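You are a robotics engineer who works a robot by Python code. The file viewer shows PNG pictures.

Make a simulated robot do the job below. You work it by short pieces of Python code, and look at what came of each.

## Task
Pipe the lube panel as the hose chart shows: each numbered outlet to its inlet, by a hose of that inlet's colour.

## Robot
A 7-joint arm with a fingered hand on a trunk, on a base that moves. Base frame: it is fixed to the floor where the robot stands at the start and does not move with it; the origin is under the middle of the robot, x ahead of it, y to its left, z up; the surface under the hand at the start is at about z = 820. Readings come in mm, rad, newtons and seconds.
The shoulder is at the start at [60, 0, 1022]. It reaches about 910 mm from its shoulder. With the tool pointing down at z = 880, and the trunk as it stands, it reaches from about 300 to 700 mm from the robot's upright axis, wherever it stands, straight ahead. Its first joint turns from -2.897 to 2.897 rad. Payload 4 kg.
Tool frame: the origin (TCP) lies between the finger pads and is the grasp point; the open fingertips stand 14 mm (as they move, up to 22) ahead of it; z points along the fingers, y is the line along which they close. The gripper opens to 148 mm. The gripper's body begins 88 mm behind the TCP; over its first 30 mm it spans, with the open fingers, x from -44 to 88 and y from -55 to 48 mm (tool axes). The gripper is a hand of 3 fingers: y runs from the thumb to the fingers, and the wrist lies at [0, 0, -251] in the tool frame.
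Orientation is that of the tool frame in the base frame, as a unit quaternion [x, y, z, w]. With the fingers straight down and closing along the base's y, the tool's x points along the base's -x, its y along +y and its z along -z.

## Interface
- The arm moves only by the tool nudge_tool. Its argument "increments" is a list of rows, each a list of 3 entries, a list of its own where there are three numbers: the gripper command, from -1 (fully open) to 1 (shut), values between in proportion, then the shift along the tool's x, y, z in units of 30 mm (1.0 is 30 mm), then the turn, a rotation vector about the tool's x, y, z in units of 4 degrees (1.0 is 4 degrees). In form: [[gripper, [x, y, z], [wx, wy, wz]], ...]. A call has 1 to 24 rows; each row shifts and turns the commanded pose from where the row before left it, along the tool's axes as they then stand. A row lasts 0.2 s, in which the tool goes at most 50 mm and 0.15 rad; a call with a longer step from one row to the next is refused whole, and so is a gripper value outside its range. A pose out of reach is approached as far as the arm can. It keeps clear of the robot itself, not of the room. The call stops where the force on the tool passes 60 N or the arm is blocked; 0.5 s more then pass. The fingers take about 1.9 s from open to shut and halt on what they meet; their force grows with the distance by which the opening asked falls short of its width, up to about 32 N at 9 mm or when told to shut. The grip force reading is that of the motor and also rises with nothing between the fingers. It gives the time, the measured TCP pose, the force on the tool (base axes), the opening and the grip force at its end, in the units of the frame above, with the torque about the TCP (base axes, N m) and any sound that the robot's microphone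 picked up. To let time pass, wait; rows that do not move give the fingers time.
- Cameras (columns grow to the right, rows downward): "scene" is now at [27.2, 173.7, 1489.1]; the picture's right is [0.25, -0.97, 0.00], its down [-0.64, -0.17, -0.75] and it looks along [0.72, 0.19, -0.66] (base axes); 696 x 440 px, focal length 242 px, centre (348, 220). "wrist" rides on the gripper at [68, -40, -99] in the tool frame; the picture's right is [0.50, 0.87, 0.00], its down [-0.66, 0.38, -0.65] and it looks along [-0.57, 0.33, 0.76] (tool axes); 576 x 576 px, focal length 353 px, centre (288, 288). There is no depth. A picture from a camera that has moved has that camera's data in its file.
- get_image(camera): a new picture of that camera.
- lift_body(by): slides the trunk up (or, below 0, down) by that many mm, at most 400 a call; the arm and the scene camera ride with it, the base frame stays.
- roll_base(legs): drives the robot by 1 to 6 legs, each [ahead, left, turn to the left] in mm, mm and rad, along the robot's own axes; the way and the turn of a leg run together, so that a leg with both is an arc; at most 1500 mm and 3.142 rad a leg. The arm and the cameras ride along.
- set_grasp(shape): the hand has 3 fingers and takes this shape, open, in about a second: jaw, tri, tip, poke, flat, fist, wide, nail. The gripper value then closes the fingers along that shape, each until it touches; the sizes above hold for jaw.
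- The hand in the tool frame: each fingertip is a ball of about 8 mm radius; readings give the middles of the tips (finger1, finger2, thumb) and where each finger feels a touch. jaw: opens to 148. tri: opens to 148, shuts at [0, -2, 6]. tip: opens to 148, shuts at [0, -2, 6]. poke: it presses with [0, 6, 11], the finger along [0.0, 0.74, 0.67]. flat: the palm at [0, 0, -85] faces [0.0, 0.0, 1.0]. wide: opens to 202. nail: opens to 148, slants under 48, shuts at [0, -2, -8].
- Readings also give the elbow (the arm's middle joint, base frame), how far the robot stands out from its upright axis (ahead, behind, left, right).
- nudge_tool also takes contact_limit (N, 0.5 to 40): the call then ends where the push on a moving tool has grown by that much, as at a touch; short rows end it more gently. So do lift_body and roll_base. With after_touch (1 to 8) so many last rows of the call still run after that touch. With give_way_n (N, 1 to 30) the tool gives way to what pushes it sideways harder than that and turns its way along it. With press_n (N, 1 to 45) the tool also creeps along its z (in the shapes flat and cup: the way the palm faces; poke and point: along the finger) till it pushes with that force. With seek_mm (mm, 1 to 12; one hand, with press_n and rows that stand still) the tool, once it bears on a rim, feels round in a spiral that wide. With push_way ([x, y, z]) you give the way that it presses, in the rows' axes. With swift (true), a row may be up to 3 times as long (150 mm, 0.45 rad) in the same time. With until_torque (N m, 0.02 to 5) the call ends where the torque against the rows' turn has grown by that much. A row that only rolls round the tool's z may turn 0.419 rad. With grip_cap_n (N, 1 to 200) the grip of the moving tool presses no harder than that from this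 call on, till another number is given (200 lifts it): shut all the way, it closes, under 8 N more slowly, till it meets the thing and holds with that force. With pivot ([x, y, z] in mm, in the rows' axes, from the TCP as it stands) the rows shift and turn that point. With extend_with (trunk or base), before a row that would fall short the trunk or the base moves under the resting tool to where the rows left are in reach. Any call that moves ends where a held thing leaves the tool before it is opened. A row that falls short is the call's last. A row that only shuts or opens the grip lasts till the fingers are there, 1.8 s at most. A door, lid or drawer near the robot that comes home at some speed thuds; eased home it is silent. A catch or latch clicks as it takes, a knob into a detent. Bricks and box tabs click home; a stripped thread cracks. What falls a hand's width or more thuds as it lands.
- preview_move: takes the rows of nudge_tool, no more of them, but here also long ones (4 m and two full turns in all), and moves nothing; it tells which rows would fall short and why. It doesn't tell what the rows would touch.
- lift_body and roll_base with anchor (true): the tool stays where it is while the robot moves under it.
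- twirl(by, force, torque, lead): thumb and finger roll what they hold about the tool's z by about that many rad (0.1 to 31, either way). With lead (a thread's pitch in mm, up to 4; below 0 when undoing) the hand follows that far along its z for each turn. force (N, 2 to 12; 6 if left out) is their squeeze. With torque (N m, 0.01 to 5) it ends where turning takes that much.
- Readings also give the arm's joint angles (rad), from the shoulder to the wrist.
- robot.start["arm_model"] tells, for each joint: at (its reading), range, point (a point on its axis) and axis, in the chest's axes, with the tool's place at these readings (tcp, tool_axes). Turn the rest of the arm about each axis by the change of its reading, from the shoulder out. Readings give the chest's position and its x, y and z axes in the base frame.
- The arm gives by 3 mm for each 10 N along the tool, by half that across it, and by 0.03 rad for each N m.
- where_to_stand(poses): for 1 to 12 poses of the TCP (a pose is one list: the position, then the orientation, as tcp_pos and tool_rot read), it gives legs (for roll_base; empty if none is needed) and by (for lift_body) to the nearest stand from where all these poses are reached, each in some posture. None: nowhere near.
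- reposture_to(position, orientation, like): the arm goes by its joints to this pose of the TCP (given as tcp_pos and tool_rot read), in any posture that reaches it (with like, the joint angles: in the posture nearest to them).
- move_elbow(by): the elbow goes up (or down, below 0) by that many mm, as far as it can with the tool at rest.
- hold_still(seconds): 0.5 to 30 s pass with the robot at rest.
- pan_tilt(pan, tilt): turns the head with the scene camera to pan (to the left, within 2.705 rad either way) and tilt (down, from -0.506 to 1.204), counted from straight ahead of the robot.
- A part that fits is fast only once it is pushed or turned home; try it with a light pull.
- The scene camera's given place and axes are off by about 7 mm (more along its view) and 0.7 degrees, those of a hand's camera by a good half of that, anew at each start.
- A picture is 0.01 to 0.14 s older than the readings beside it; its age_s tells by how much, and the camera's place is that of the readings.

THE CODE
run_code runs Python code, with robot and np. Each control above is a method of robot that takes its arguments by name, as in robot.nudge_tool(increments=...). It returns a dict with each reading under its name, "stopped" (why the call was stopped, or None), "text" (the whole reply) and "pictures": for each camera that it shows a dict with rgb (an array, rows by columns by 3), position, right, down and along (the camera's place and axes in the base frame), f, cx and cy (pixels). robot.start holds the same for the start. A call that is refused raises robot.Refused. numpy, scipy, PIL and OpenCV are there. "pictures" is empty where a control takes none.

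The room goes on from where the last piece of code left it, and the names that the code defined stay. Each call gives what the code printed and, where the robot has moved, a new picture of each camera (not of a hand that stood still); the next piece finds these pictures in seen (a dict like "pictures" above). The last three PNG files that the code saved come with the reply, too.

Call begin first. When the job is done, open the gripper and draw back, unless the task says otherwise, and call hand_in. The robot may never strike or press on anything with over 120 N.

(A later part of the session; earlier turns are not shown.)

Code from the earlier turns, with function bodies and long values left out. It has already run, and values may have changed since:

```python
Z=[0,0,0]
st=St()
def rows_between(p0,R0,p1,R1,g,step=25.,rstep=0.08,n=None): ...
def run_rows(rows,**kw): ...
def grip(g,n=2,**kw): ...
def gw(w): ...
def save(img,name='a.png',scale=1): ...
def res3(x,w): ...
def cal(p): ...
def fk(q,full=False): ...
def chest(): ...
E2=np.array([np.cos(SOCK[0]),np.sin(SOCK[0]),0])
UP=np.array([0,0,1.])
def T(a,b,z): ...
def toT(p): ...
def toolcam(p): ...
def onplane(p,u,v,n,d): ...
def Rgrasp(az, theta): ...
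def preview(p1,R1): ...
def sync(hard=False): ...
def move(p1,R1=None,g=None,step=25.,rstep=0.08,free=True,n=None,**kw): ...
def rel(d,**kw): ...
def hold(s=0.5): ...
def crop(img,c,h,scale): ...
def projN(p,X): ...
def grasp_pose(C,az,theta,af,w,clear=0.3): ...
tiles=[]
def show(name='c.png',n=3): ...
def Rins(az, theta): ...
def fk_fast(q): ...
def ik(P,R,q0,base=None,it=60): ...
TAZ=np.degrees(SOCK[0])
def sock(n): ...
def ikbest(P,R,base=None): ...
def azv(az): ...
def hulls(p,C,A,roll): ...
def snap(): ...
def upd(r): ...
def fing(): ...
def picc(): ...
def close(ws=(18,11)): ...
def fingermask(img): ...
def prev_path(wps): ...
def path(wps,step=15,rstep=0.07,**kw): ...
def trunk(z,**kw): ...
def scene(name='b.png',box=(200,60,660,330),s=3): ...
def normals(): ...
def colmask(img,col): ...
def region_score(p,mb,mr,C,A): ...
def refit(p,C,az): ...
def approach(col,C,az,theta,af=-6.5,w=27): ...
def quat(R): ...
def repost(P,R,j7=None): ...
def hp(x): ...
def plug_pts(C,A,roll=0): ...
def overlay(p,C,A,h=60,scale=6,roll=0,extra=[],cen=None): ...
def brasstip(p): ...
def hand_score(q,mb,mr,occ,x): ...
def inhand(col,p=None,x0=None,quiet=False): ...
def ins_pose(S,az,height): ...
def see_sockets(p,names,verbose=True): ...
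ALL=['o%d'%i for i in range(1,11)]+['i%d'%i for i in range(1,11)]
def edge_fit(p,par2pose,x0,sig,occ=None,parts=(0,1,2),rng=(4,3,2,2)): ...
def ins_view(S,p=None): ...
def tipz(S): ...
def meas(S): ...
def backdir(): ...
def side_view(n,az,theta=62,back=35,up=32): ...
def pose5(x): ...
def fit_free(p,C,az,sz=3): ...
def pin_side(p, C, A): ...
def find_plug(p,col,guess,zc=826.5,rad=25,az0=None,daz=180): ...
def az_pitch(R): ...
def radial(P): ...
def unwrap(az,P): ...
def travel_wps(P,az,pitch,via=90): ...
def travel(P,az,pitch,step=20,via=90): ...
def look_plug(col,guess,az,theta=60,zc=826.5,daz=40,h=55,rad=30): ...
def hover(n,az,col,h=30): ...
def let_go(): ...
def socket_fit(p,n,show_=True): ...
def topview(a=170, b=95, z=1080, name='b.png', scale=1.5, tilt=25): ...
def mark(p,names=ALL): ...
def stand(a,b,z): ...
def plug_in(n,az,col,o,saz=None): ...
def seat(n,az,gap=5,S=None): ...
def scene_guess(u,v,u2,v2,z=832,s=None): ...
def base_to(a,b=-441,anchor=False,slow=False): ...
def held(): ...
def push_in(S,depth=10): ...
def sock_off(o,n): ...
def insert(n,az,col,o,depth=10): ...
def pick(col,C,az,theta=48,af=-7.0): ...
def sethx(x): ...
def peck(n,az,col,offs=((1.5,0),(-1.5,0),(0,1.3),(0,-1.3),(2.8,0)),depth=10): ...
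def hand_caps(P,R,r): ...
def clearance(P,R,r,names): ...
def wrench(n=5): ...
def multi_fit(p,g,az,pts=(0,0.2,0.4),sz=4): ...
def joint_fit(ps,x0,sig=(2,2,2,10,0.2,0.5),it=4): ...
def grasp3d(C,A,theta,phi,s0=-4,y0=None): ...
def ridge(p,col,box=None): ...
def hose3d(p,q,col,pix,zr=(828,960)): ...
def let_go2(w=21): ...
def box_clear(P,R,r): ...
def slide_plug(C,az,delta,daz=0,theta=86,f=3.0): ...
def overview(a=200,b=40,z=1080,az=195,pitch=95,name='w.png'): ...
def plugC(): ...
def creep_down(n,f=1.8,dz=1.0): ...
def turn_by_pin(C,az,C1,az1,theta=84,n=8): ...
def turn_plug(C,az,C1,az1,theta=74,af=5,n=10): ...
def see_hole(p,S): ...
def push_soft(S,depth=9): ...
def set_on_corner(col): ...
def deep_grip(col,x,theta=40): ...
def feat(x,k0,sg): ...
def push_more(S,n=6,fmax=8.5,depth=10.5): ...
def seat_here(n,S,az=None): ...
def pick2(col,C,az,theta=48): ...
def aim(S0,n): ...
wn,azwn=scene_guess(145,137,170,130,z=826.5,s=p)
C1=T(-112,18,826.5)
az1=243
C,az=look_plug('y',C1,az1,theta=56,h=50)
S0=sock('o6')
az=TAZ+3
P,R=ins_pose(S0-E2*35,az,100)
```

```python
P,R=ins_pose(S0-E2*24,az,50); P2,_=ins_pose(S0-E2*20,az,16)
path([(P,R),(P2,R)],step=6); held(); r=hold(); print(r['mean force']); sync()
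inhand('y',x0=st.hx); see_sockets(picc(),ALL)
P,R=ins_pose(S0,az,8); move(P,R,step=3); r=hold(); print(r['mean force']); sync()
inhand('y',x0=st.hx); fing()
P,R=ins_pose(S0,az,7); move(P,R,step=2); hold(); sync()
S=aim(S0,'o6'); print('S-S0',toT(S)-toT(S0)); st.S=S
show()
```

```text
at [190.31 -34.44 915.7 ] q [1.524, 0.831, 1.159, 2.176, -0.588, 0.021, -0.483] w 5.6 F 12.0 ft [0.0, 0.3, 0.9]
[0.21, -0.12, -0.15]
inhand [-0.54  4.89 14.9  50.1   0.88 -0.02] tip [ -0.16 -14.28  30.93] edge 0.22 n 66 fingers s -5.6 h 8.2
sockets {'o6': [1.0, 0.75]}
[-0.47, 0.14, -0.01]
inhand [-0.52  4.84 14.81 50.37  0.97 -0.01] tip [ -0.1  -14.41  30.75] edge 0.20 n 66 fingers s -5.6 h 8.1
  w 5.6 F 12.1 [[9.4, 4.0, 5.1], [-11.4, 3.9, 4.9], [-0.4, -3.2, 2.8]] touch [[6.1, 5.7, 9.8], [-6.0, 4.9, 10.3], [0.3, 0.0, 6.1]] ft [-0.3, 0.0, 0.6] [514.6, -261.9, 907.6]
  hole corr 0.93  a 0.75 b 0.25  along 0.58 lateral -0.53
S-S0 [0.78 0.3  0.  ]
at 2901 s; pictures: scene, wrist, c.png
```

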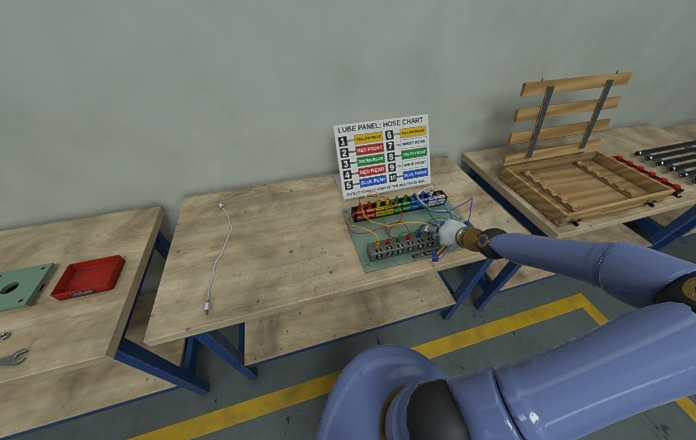

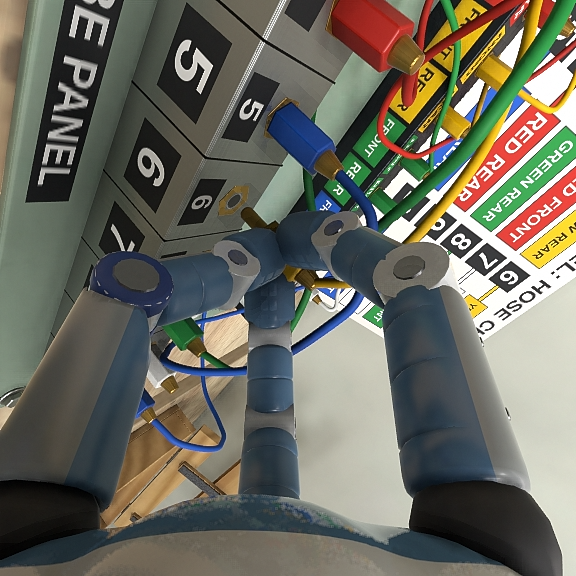

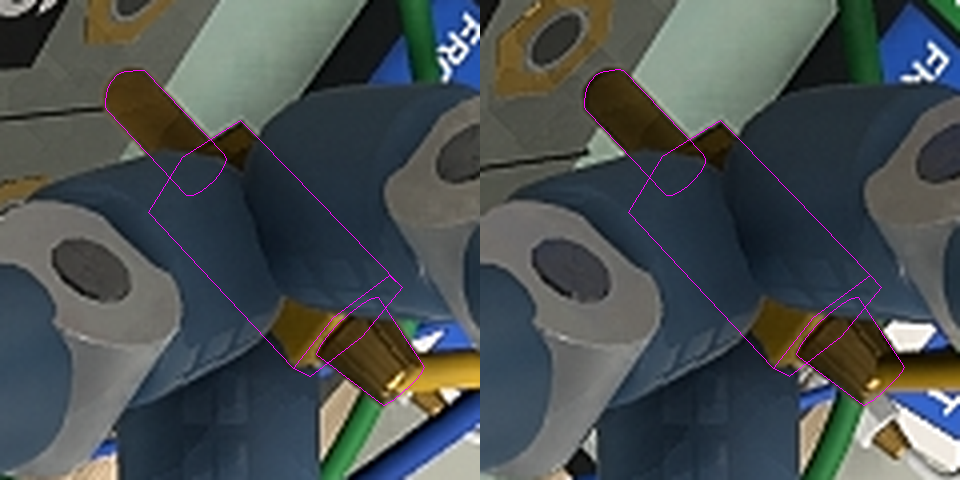

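```python
P,R=ins_pose(S,az,1.5); move(P,R,step=2); hold(); sync(); ins_view(S)
d,F=push_soft(S); ins_view(S); fing(); show()
```

```text
-0.1/-0.3;  1.2/-0.4;  2.3/0.3;  3.3/1.0;  4.1/2.6;  4.8/4.2;  6.5/3.0;  7.8/3.2;  8.5/4.9;  9.3/6.3;[-0.98, 0.2, 6.3]
  w 5.3 F 11.9 [[10.3, 5.0, 4.9], [-9.6, 5.0, 5.4], [0.3, -1.7, 2.7]] touch [[5.7, 6.5, 10.2], [-6.5, 6.1, 10.4], None] ft [-1.3, -0.7, 7.2] [515.9, -262.8, 889.8]
at 2912 s; pictures: scene, wrist, c.png
```

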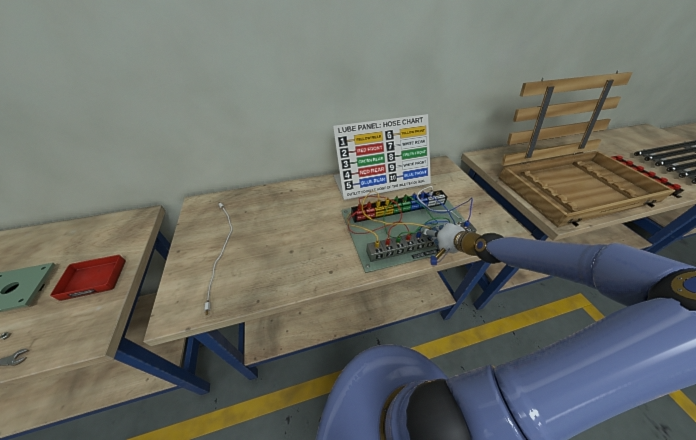

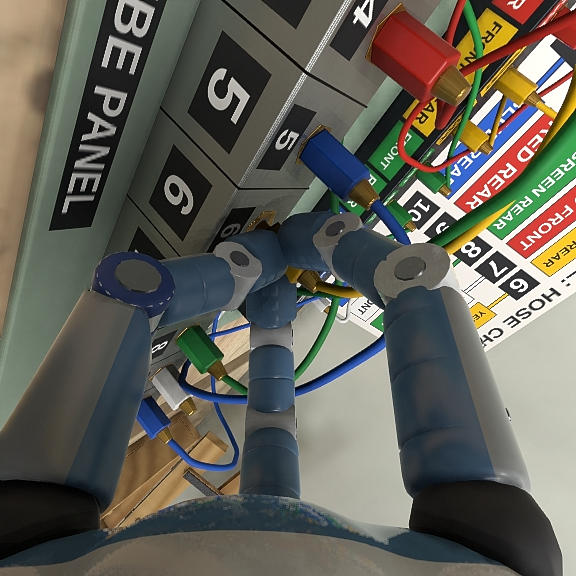

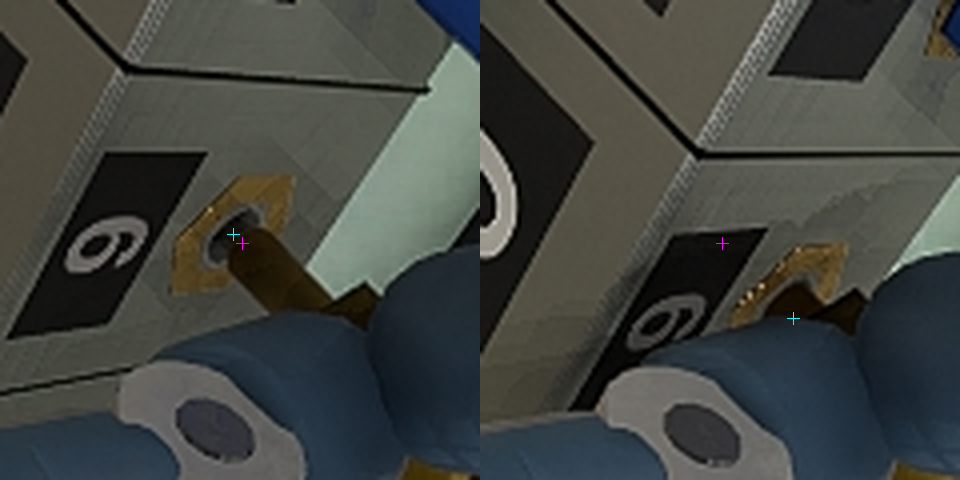

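```python
let_go(); hold(); sync(); tiles.append(picc()['rgb'])
R0=Rins(TAZ,0)
path([(S+UP*58-E2*48,Rins(TAZ,20)),(S+UP*45-E2*42,R0)],step=6,rstep=0.06); grip(gw(24),n=1); hold(); sync(); tiles.append(picc()['rgb'])
show(n=2)
```

```text
at [190.77 -41.77 913.81] q [0.853, 0.728, 0.82, 1.573, -0.576, 1.1, -0.168] w 26.4 F 0.0 ft [0.0, 0.1, -0.6]
at 2921 s; pictures: scene, wrist, c.png
```

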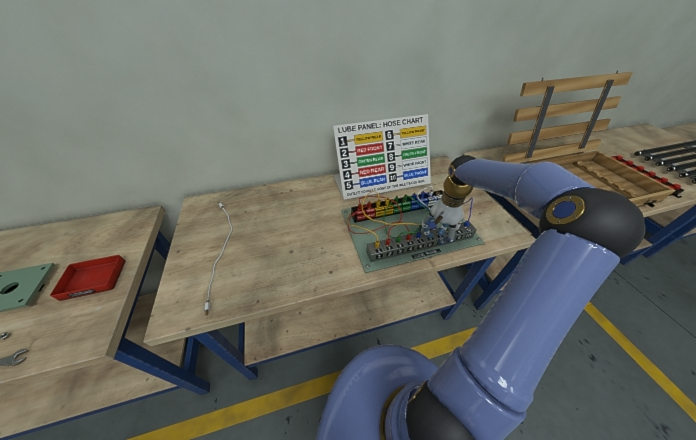

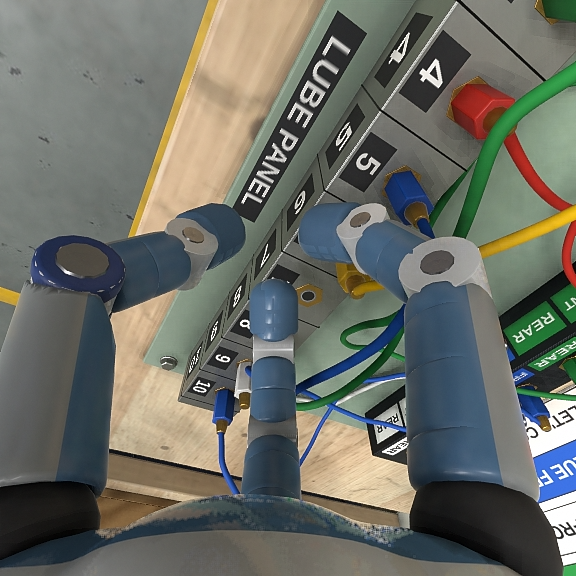

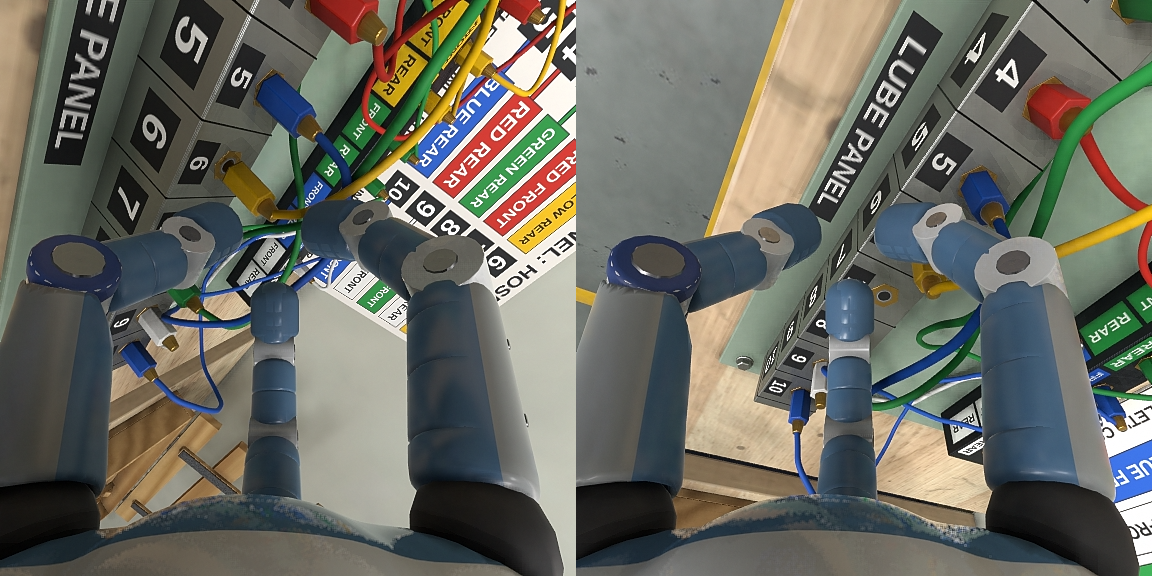

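```python
r=move(S+UP*44,R0,step=3,contact_limit=3); print(r['stopped'],toT(st.cp)); r=hold(); print(r['mean force']); sync()
p=picc(); save(p['rgb'],'w.png',2)
```

```text
None [190.65   0.21 912.67]
[-1.81, -0.45, 0.11]
at 2925 s; pictures: scene, wrist, w.png
```

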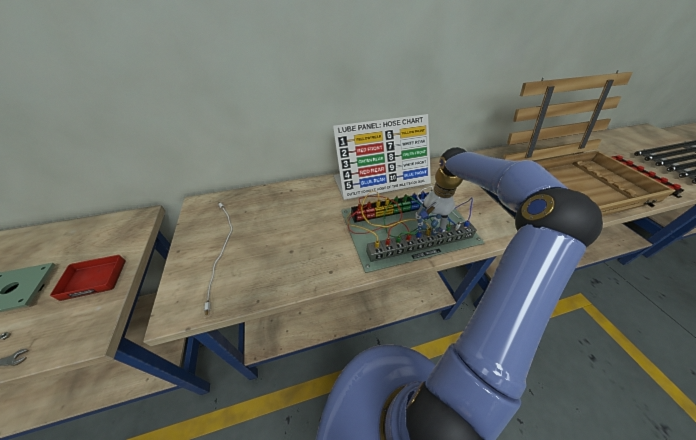

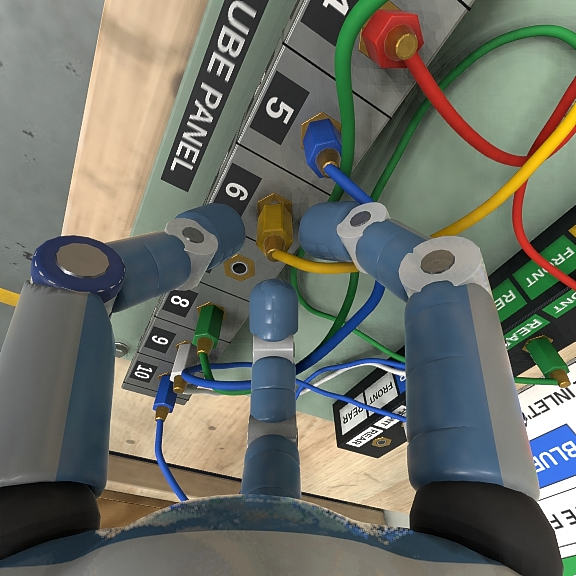

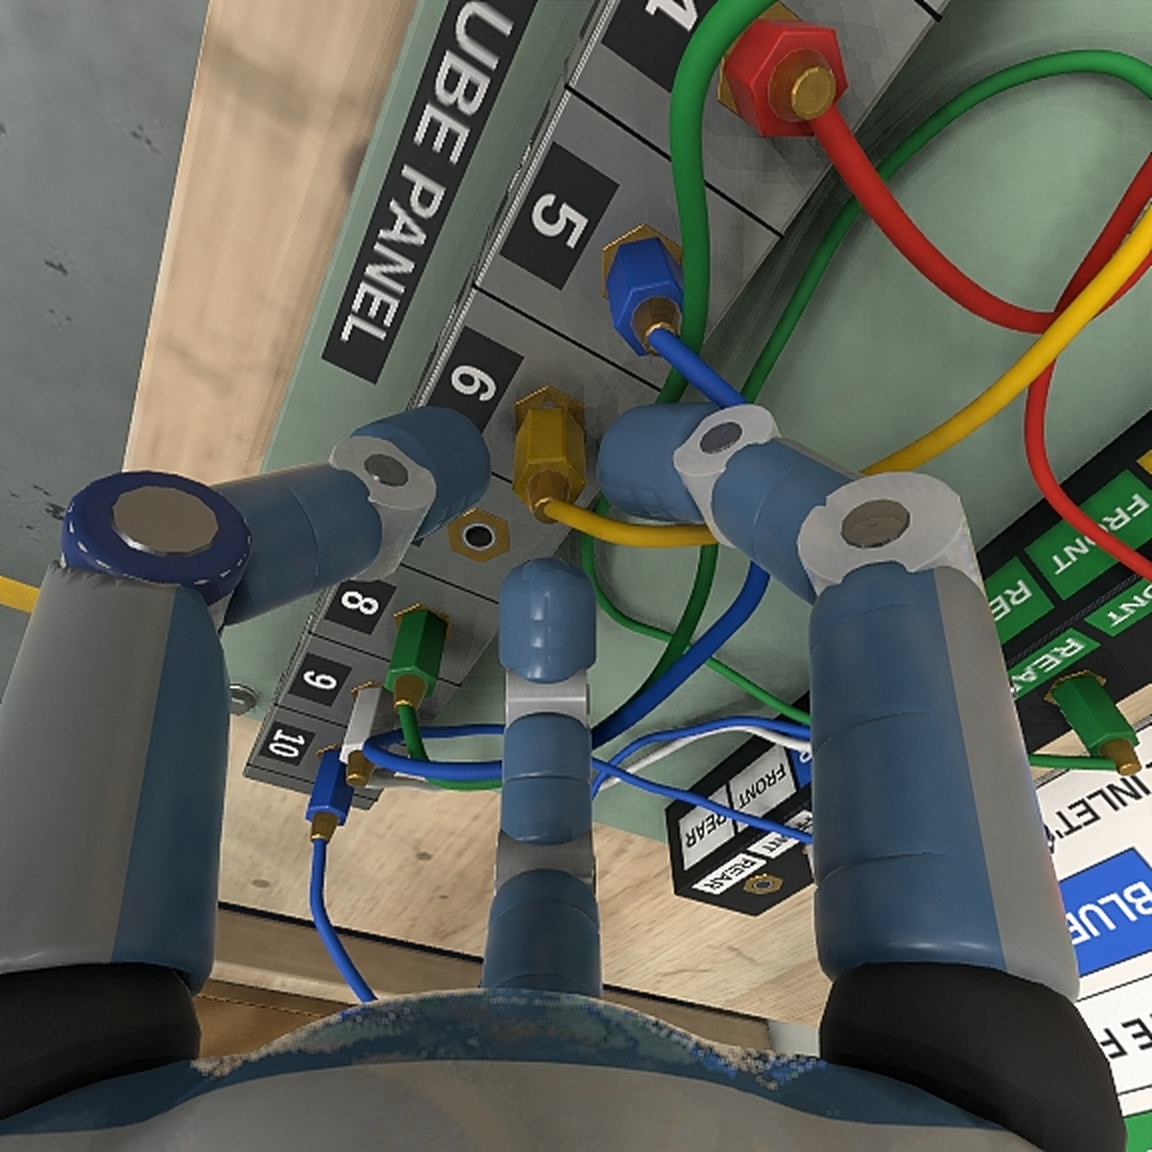

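```python
def press_home(n,S,up=110):
    snap(); grip(gw(5),n=3,grip_cap_n=30); log=[]
    for k in range(18):
        r=run_rows(rows_between(st.cp,st.cR,st.cp-UP*1.75,st.cR,st.g,n=1)+[[st.g,Z,Z]]*2); st.cp=st.cp-UP*1.75
        F=r.get('mean force') or r['ft_force']; log.append('%.1f/%.0f%s'%(r['tcp_pos'][2]-S[2],F[2],'*' if 'heard' in r['text'] else ''))
        if r['stopped'] or F[2]>21 or np.hypot(F[0],F[1])>9: break
    print('  seat',n,' '.join(log),F,'w',r['grip_width'])
    if r['stopped']: sync(True)
    move(S+UP*36,step=3,free=False); grip(gw(24)); move(S+UP*43,step=4); snap(); move(S+UP*up,step=6); snap()
press_home('o6',S); show()
s=scene('b.png',(330,160,530,300),6)
```

```text
>> heard: snap
  seat o6 42.6/2 41.7/4 40.7/6 40.2/7 38.7/10 37.9/12 35.6/10 33.7/9* 33.3/13 33.3/16 33.1/19 32.8/24 [0.28, 1.76, 23.63] w 9.3
at 2943 s; pictures: scene, wrist, c.png, b.png
```

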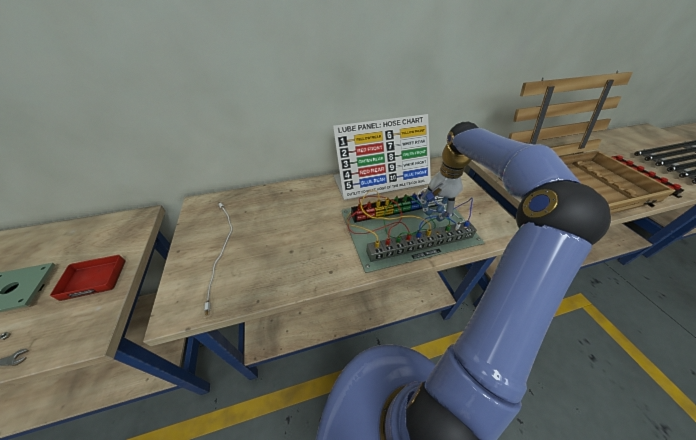

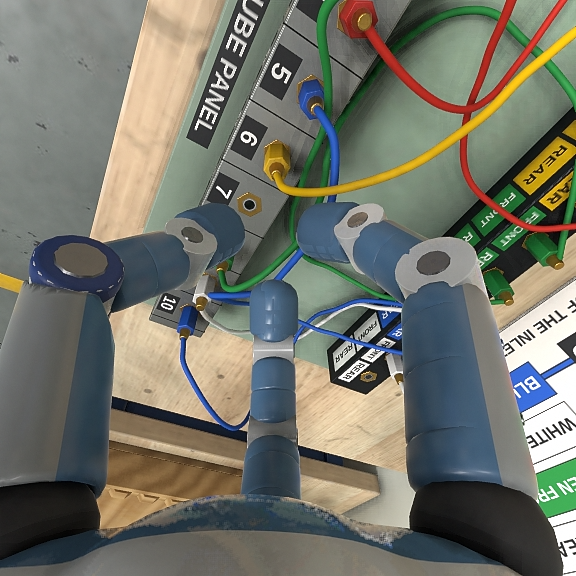

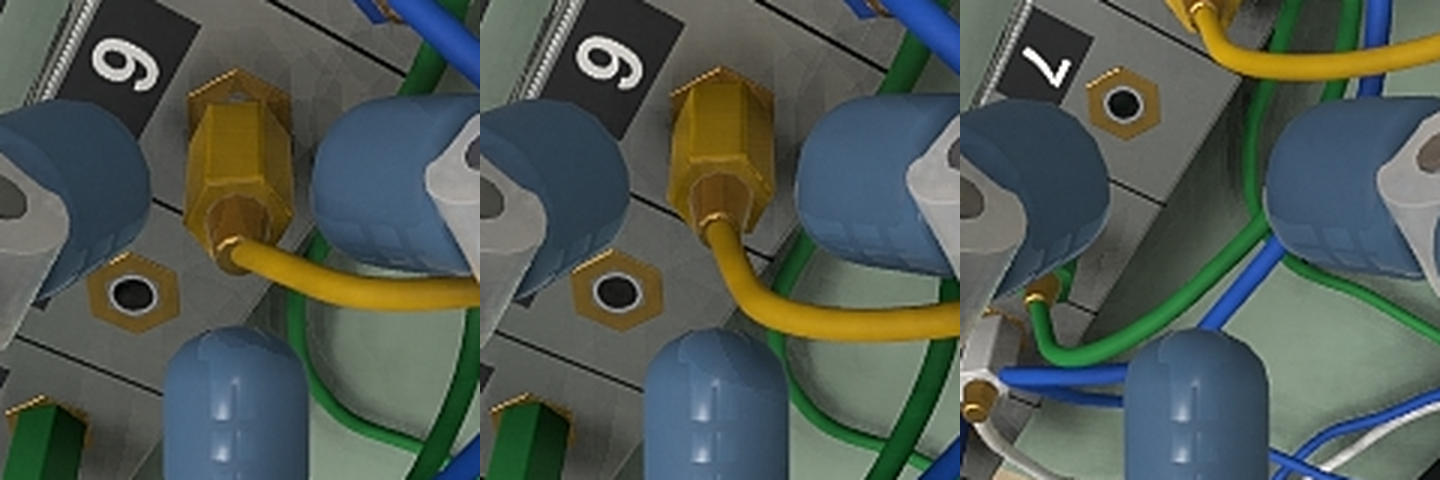

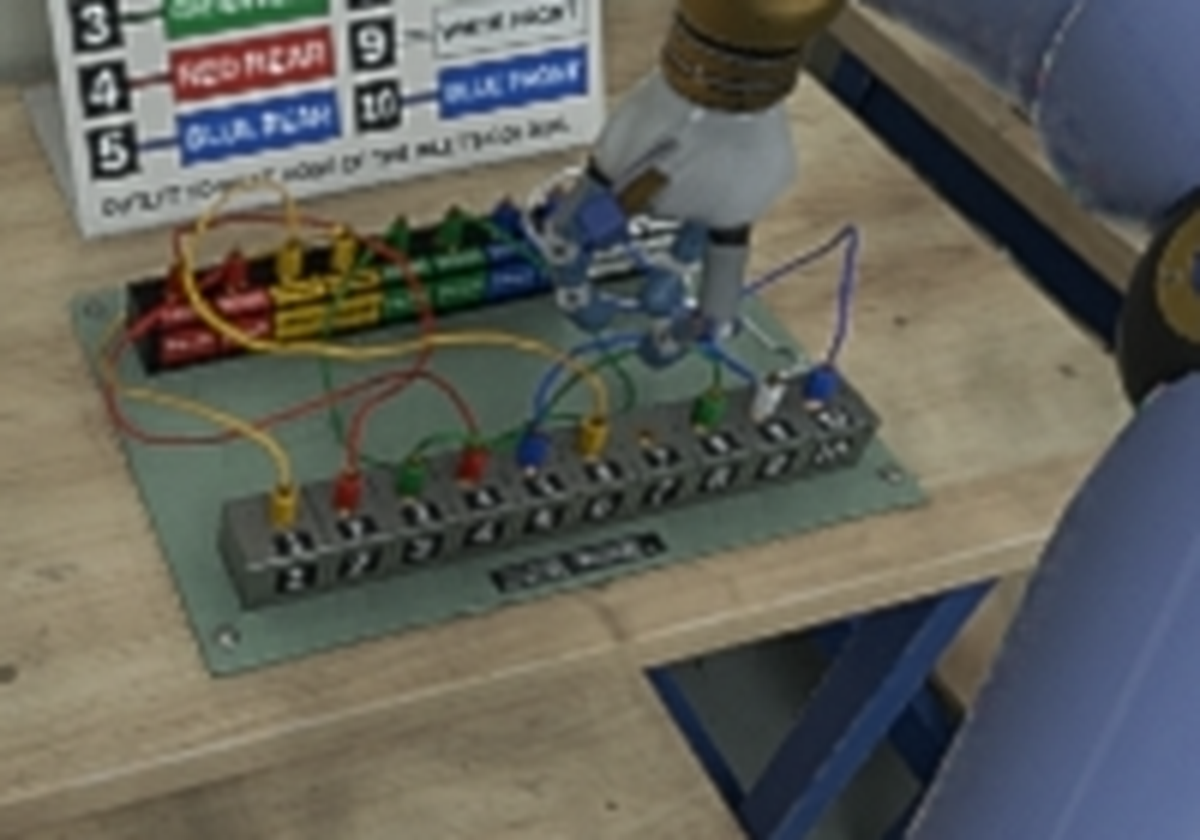

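```python
move(T(190,-20,1070),step=15)
P,R=grasp_pose(wn,azwn,48,-7,20)
for a,b in [(-560,-480),(-620,-480),(-680,-470),(-620,-520)]: print(a,b,ikbest(P,R,stand(a,b,1050)))
base_to(-620,-490)
tiles.clear()
C,az=look_plug('w',wn,azwn,theta=56,h=55); show()
```

```text
-560 -480 (array([-0.26,  0.93,  0.01,  1.41,  0.  ,  1.54,  0.01]), 0, 0.47)
-620 -480 (array([-0.27,  0.94, -0.18,  1.39,  0.05,  1.54, -0.17]), 0, 0.46)
-680 -470 (array([-0.17,  0.95, -0.2 ,  1.39, -0.01,  1.53, -0.26]), 0, 0.48)
-620 -520 (array([-0.24,  1.05, -0.16,  1.15,  0.04,  1.67, -0.15]), 0, 0.34)
base [-613.74 -490.42] -0.005 tcp [-321.78   13.43 1069.8 ] q [0.77, 0.648, 0.876, 1.171, -0.483, 1.527, -0.251]
at [-541.31  -36.81 1019.9 ] q [0.456, 0.553, 0.888, 1.541, -0.367, 1.6, 0.227] w 23.8 F 0.1 ft [-0.8, 0.2, 1.6]
at [-541.39  -37.47  881.57] q [0.293, 0.913, 0.733, 1.473, -0.475, 1.587, 0.293] w 23.8 F 0.2 ft [0.2, -1.1, 0.0]
plug w T [-540.51  -44.24  826.5 ] az 197.5 score 0.75 pin 1.00/0.00 edge 0.15 n 134
at 2956 s; pictures: scene, wrist, c.png
```

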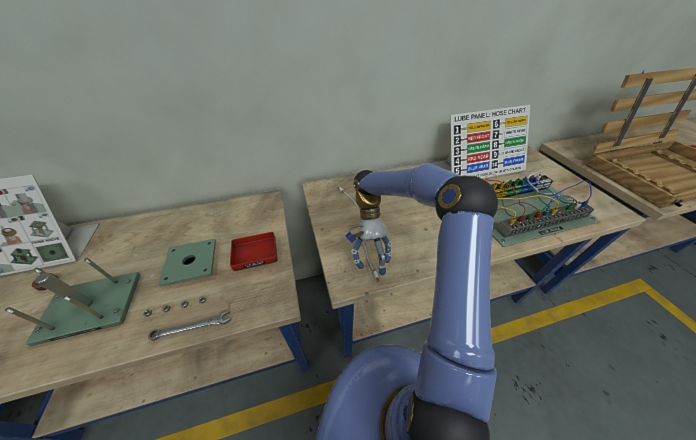

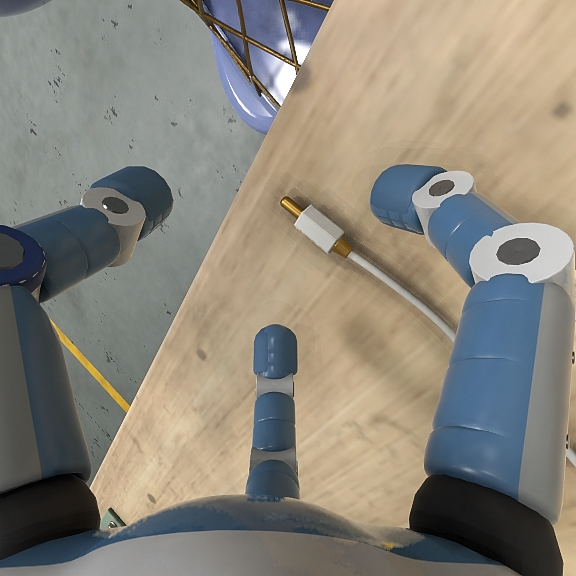

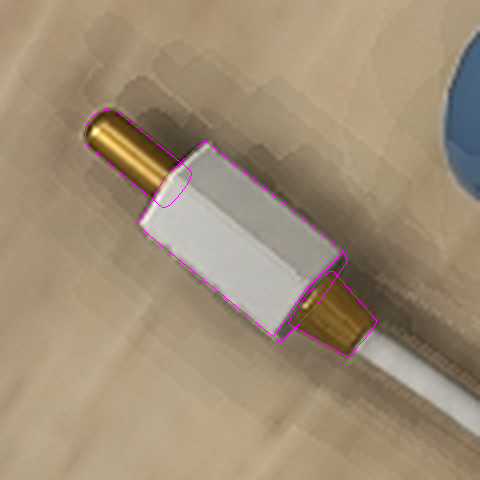

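```python
try: pick2('w',C,az,47)
except RuntimeError as e: print('ERR',e)
if tiles: show()
```

```text
at [-540.94  -39.92  862.19] q [0.225, 1.047, 0.714, 1.344, -0.517, 1.737, 0.265] w 25.1 F 0.1 ft [-0.1, -0.2, -0.7]
  refit [-0.51  0.77  0.  ] daz 0.5 edge 0.20 n 128
STOPPED: stopped in row 8: the force on the tool changed by as much as was asked; the commanded pose now lies on the ro
  contact dz -0.2 [[12.0, 11.3, 15.2], [-11.0, 11.7, 14.1], None]
  w 7.5 F 5.0 [[11.7, 4.7, 6.5], [-12.7, 5.6, 5.1], [-0.2, -5.6, 4.8]] touch [[6.0, 7.5, 7.5], [-7.9, 7.2, 7.2], [-0.1, -1.9, 8.9]] ft [-0.6, -0.3, 4.0] [295.8, 435.3, 838.4]
STOPPED: stopped in row 6: the held thing left the tool; the commanded pose is now the measured one
  w 4.0 F 8.9 [[10.0, 5.3, 5.1], [-10.9, 4.4, 5.0], [0.1, -2.2, 4.2]] touch [[4.9, 4.9, 8.6], [-6.9, 6.1, 10.8], None] ft [0.1, 0.8, -0.1] [297.9, 435.6, 852.5]
inhand [-0.46  3.58 15.67 48.79 -1.03  0.03] tip [ -0.91 -15.22  32.14] edge 0.20 n 65 fingers s -7.9 h 7.2
ERR not held well
at 2972 s; pictures: scene, wrist, c.png
```

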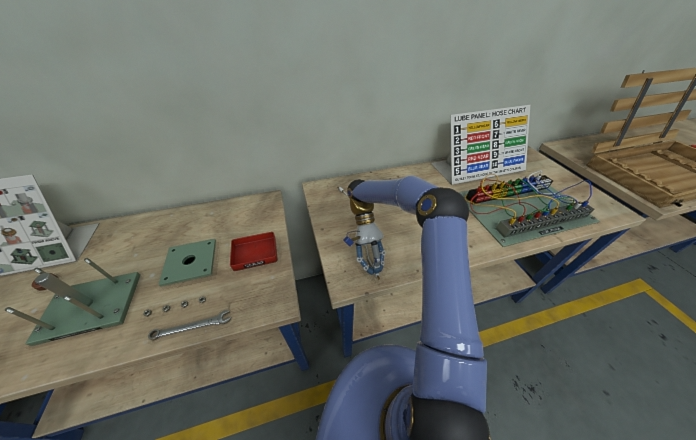

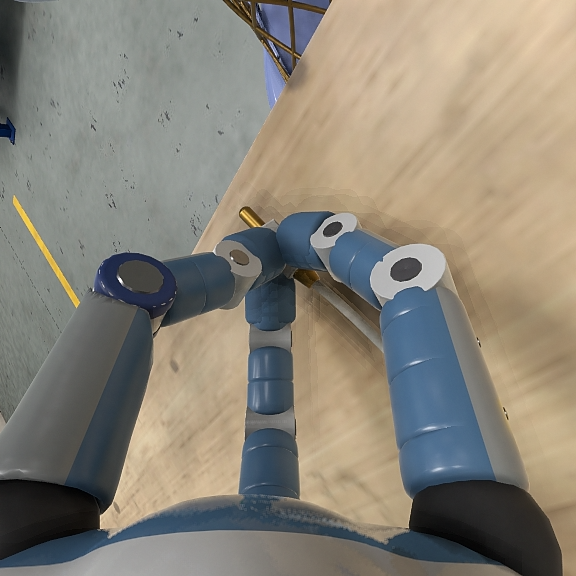

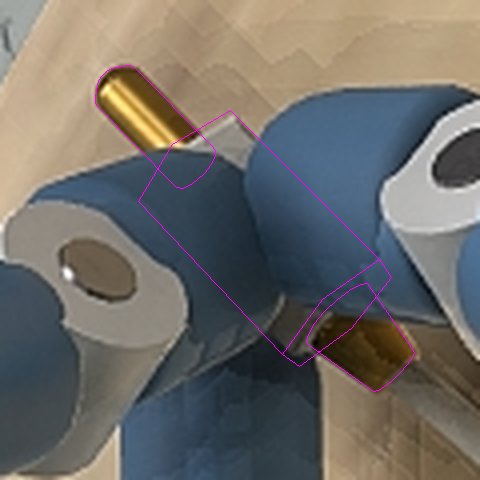

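```python
path([(T(-490,-5,856),Rgrasp(225,49)),(T(-400,45,856),Rgrasp(265,49))],step=7,rstep=0.05); held(); fing()
base_to(-450,-556); held(); fing()
path([(T(-170,-25,856),Rgrasp(292,49))],step=7,rstep=0.05); held(); hold(); sync(); fing()
inhand('w',x0=st.hx); show()
s=scene('b.png',(200,120,600,340),3)
```

```text
at [-399.88   45.02  855.6 ] q [0.248, 0.984, 0.7, 1.485, -1.227, 1.491, -0.639] w 4.4 F 8.8 ft [0.5, 0.6, 0.3]
  w 4.4 F 8.8 [[10.0, 5.3, 5.1], [-10.9, 4.4, 5.0], [0.1, -2.2, 4.2]] touch [None, [-6.7, 6.5, 11.3], None] ft [0.5, 0.6, 0.3] [415.1, 321.2, 854.0]
base [-451.44 -553.98] -0.001 tcp [-238.37  -20.28  855.6 ] q [0.246, 0.983, 0.7, 1.485, -1.225, 1.491, -0.639]
  w 4.4 F 8.4 [[10.0, 5.3, 5.1], [-10.9, 4.4, 5.0], [0.1, -2.2, 4.2]] touch [None, [-7.3, 6.6, 11.2], None] ft [-0.5, 0.8, 0.0] [395.3, 148.5, 855.6]
at [-170.06  -24.25  855.65] q [0.469, 0.827, 0.703, 1.815, -1.52, 1.131, -0.855] w 4.4 F 8.4 ft [0.2, -0.5, 0.0]
  w 4.4 F 8.6 [[10.0, 5.3, 5.1], [-10.9, 4.4, 5.0], [0.1, -2.2, 4.2]] touch [None, [-6.3, 6.9, 11.2], None] ft [-0.7, 0.0, 0.0] [410.5, 82.1, 855.3]
inhand [-0.5   3.6  15.66 50.27 -0.51  0.04] tip [ -0.72 -15.62  31.64] edge 0.20 n 66 fingers s -7.7 h 7.4
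at 2984 s; pictures: scene, wrist, c.png, b.png
```

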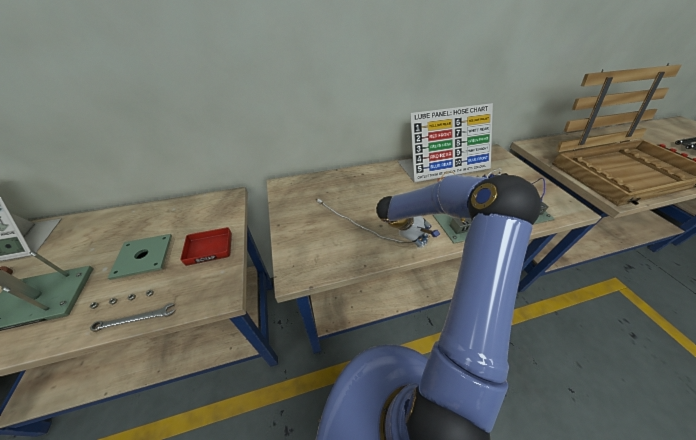

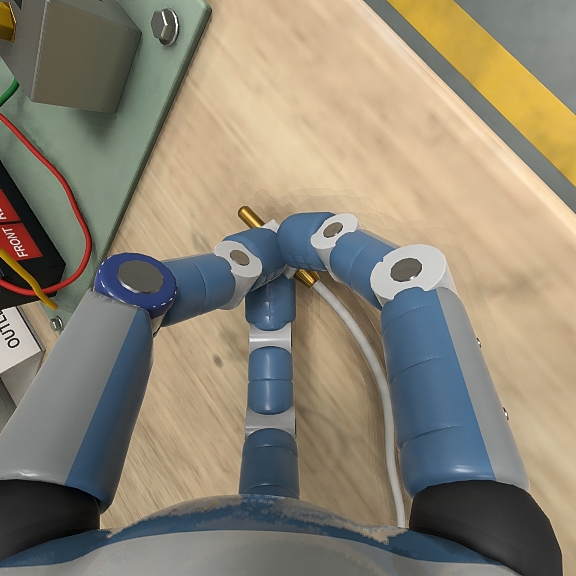

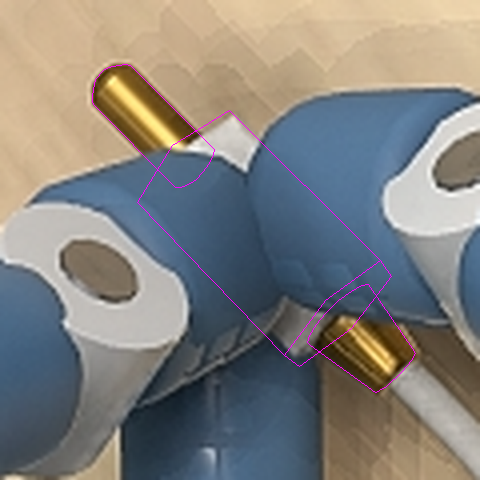

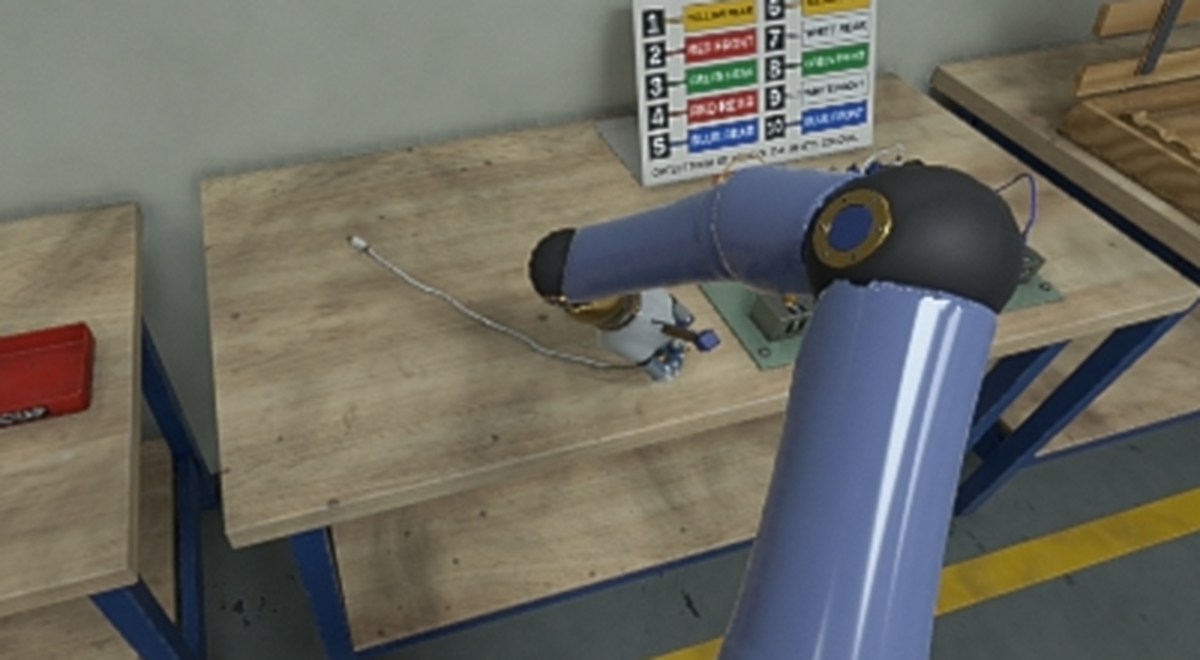

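```python
C1=T(-160,-25,826.5); az1=275
P,R=grasp_pose(C1,az1,49,-7,20)
path([(P+UP*7,R)],step=4,rstep=0.04); fing()
r=move(P+UP*1,step=1.5,contact_limit=2.5,free=False)
grip(gw(26),n=4,grip_cap_n=3); move(st.cp+UP*25,step=5)
C,az=look_plug('w',C1,az1,theta=56,h=50)
try: pick2('w',C,az,47)
except RuntimeError as e: print('ERR',e)
if tiles: show()
```

```text
at [-164.28  -24.35  845.92] q [0.384, 0.935, 0.66, 1.593, -1.361, 1.3, -0.782] w 4.4 F 8.8 ft [-0.4, 0.2, -0.4]
  w 4.4 F 8.8 [[10.0, 5.3, 5.1], [-10.9, 4.4, 5.0], [0.1, -2.2, 4.2]] touch [None, [-6.9, 7.1, 11.2], None] ft [-0.4, 0.2, -0.4] [410.8, 76.1, 846.0]
at [-167.95  -23.34  876.44] q [0.48, 0.871, 0.752, 1.588, -1.255, 1.276, -0.904] w 26.9 F 0.0 ft [0.3, 0.0, -0.5]
plug w T [-157.21  -25.6   826.5 ] az 273.3 score 0.81 pin 0.80/0.00 edge 0.18 n 137
at [-161.59  -24.4   862.65] q [0.363, 0.929, 0.651, 1.562, -1.347, 1.356, -0.784] w 25.3 F 0.1 ft [0.9, -0.4, -0.6]
  refit [1.57 0.28 0.  ] daz -0.1 edge 0.21 n 133
STOPPED: stopped in row 7: the force on the tool changed by as much as was asked; the commanded pose now lies on the ro
  contact dz 0.1 [[11.2, 11.7, 14.9], [-11.7, 11.6, 14.6], None]
  w 5.6 F 5.3 [[11.4, 4.3, 5.1], [-12.2, 4.5, 6.9], [-0.1, -7.3, 5.0]] touch [[7.1, 6.3, 7.5], [-7.0, 6.4, 7.5], [0.3, -3.1, 9.5]] ft [0.2, -0.8, 4.3] [413.3, 73.6, 838.9]
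  w 5.1 F 12.3 [[9.9, 4.9, 5.0], [-10.2, 4.3, 5.0], [0.4, -2.8, 4.0]] touch [[6.0, 6.2, 9.3], [-6.5, 5.0, 9.4], [-0.5, -0.1, 6.2]] ft [0.0, -0.2, 0.2] [413.5, 72.7, 851.9]
inhand [-0.15  4.77 14.52 45.13  0.22 -0.15] tip [ -0.05 -12.95  32.16] edge 0.04 n 61 fingers s -6.6 h 6.9
at 3008 s; pictures: scene, wrist, c.png
```

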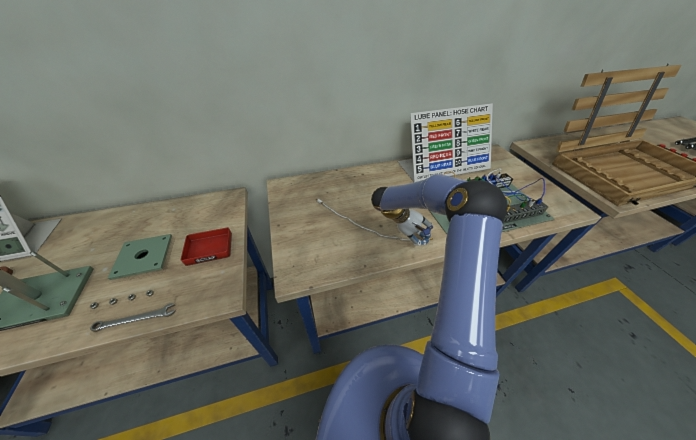

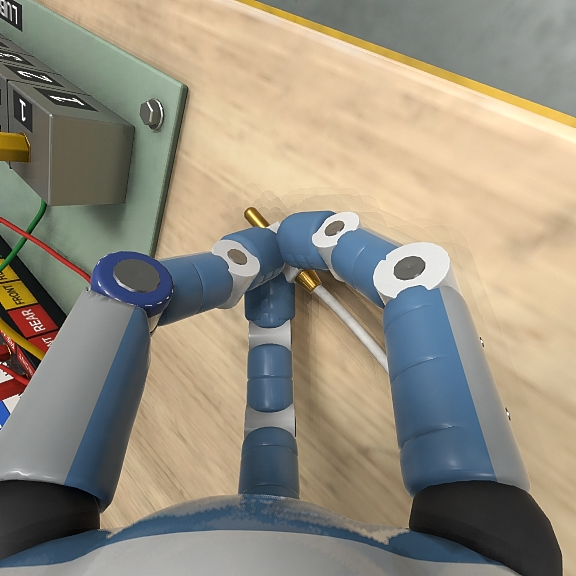

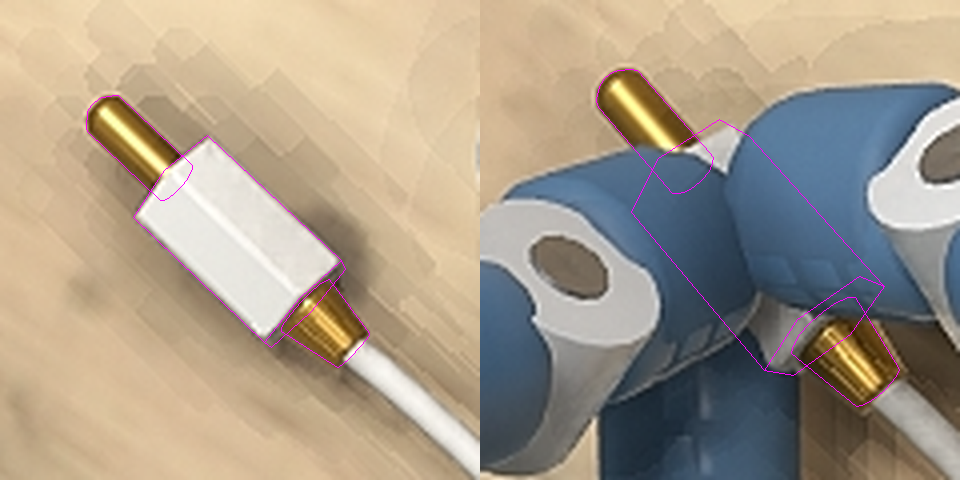

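```python
az=TAZ+5
Pn,Rn=ins_pose(T(-160,-48,868.8),az,16); print(toT(Pn),az_pitch(Rn))
path([(T(-158,-28,895),Rgrasp(262,62)),(T(-158,-42,920),Rgrasp(228,98)),(Pn,Rn)],step=6,rstep=0.06); held(); fing()
base_to(-260,-553); held(); hold(); sync(); fing()
inhand('w',x0=st.hx); show()
s=scene('b.png',(200,140,560,330),3)
```

```text
[-158.98  -61.62  916.66] (np.float64(200.5600077152908), np.float64(135.13201569351588))
at [-159.02  -61.41  916.57] q [1.482, 0.803, 1.157, 2.108, -0.452, 0.155, -0.595] w 5.1 F 11.6 ft [0.0, -0.4, 0.0]
  w 5.1 F 11.6 [[9.9, 4.9, 5.0], [-10.2, 4.3, 5.0], [0.4, -2.8, 4.0]] touch [[7.0, 5.8, 9.7], [-6.5, 5.3, 9.6], None] ft [0.0, -0.4, 0.0] [377.7, 61.4, 916.2]
base [-261.06 -549.49] -0.001 tcp [ 31.38 -61.45 916.5 ] q [1.484, 0.803, 1.157, 2.107, -0.452, 0.159, -0.597]
  w 5.1 F 12.4 [[10.3, 4.7, 4.3], [-10.2, 4.3, 5.0], [0.4, -2.8, 4.0]] touch [[6.6, 6.4, 9.8], [-5.9, 4.6, 9.0], None] ft [0.0, -0.2, 0.5] [428.0, -122.3, 916.5]
inhand [-0.08  4.95 14.13 46.48 -0.05  0.04] tip [ -0.1  -13.18  31.34] edge 0.46 n 65 fingers s -6.2 h 7.2
at 3020 s; pictures: scene, wrist, c.png, b.png
```

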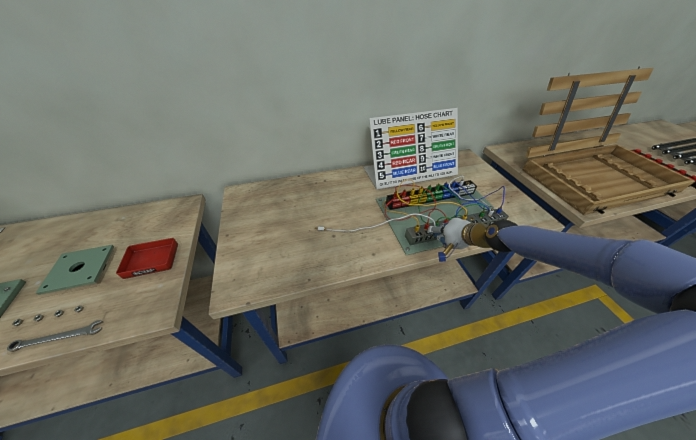

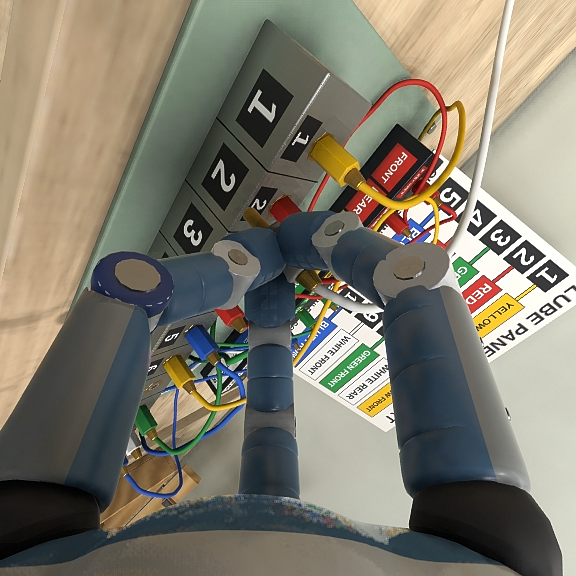

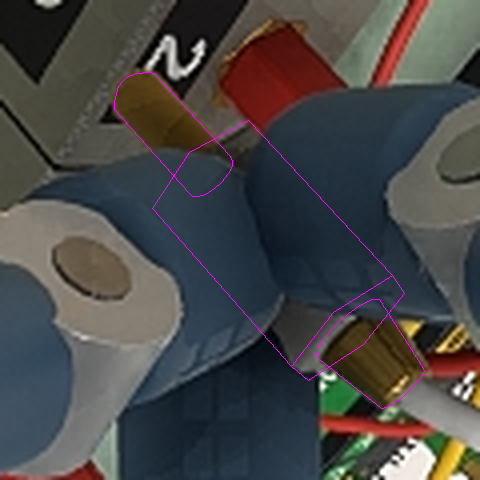

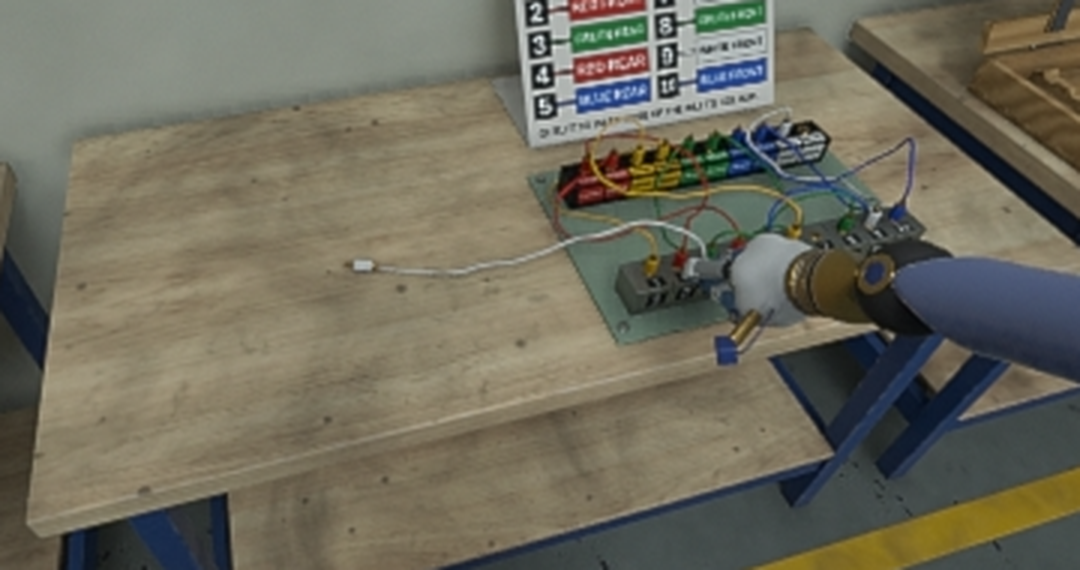

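```python
base_to(-160,-551); held(); r=hold(); print(r['mean force'])
s=scene('a.png',(220,150,540,320),3)
base_to(-65,-548); held(); r=hold(); print(r['mean force']); sync(); fing()
inhand('w',x0=st.hx); show()
s=scene('b.png',(220,150,540,320),3)
```

```text
base [-157.51 -553.41] 0.003 tcp [130.84 -61.01 917.6 ] q [1.484, 0.803, 1.157, 2.107, -0.452, 0.159, -0.597]
[0.06, 0.16, -0.18]
base [ -64.66 -546.88] -0.003 tcp [226.59 -57.88 916.9 ] q [1.484, 0.803, 1.157, 2.107, -0.452, 0.159, -0.597]
[-0.17, 0.24, -0.33]
  w 5.1 F 11.8 [[9.8, 4.2, 5.0], [-10.2, 4.3, 5.0], [0.4, -2.8, 4.0]] touch [[5.4, 6.3, 10.1], [-6.1, 5.6, 9.8], None] ft [0.2, -0.2, -1.0] [483.7, -309.4, 916.9]
inhand [-0.16  4.92 14.55 47.68  0.46 -0.02] tip [  0.04 -13.56  31.39] edge 0.27 n 62 fingers s -5.9 h 7.5
at 3025 s; pictures: scene, wrist, a.png, c.png, b.png
```

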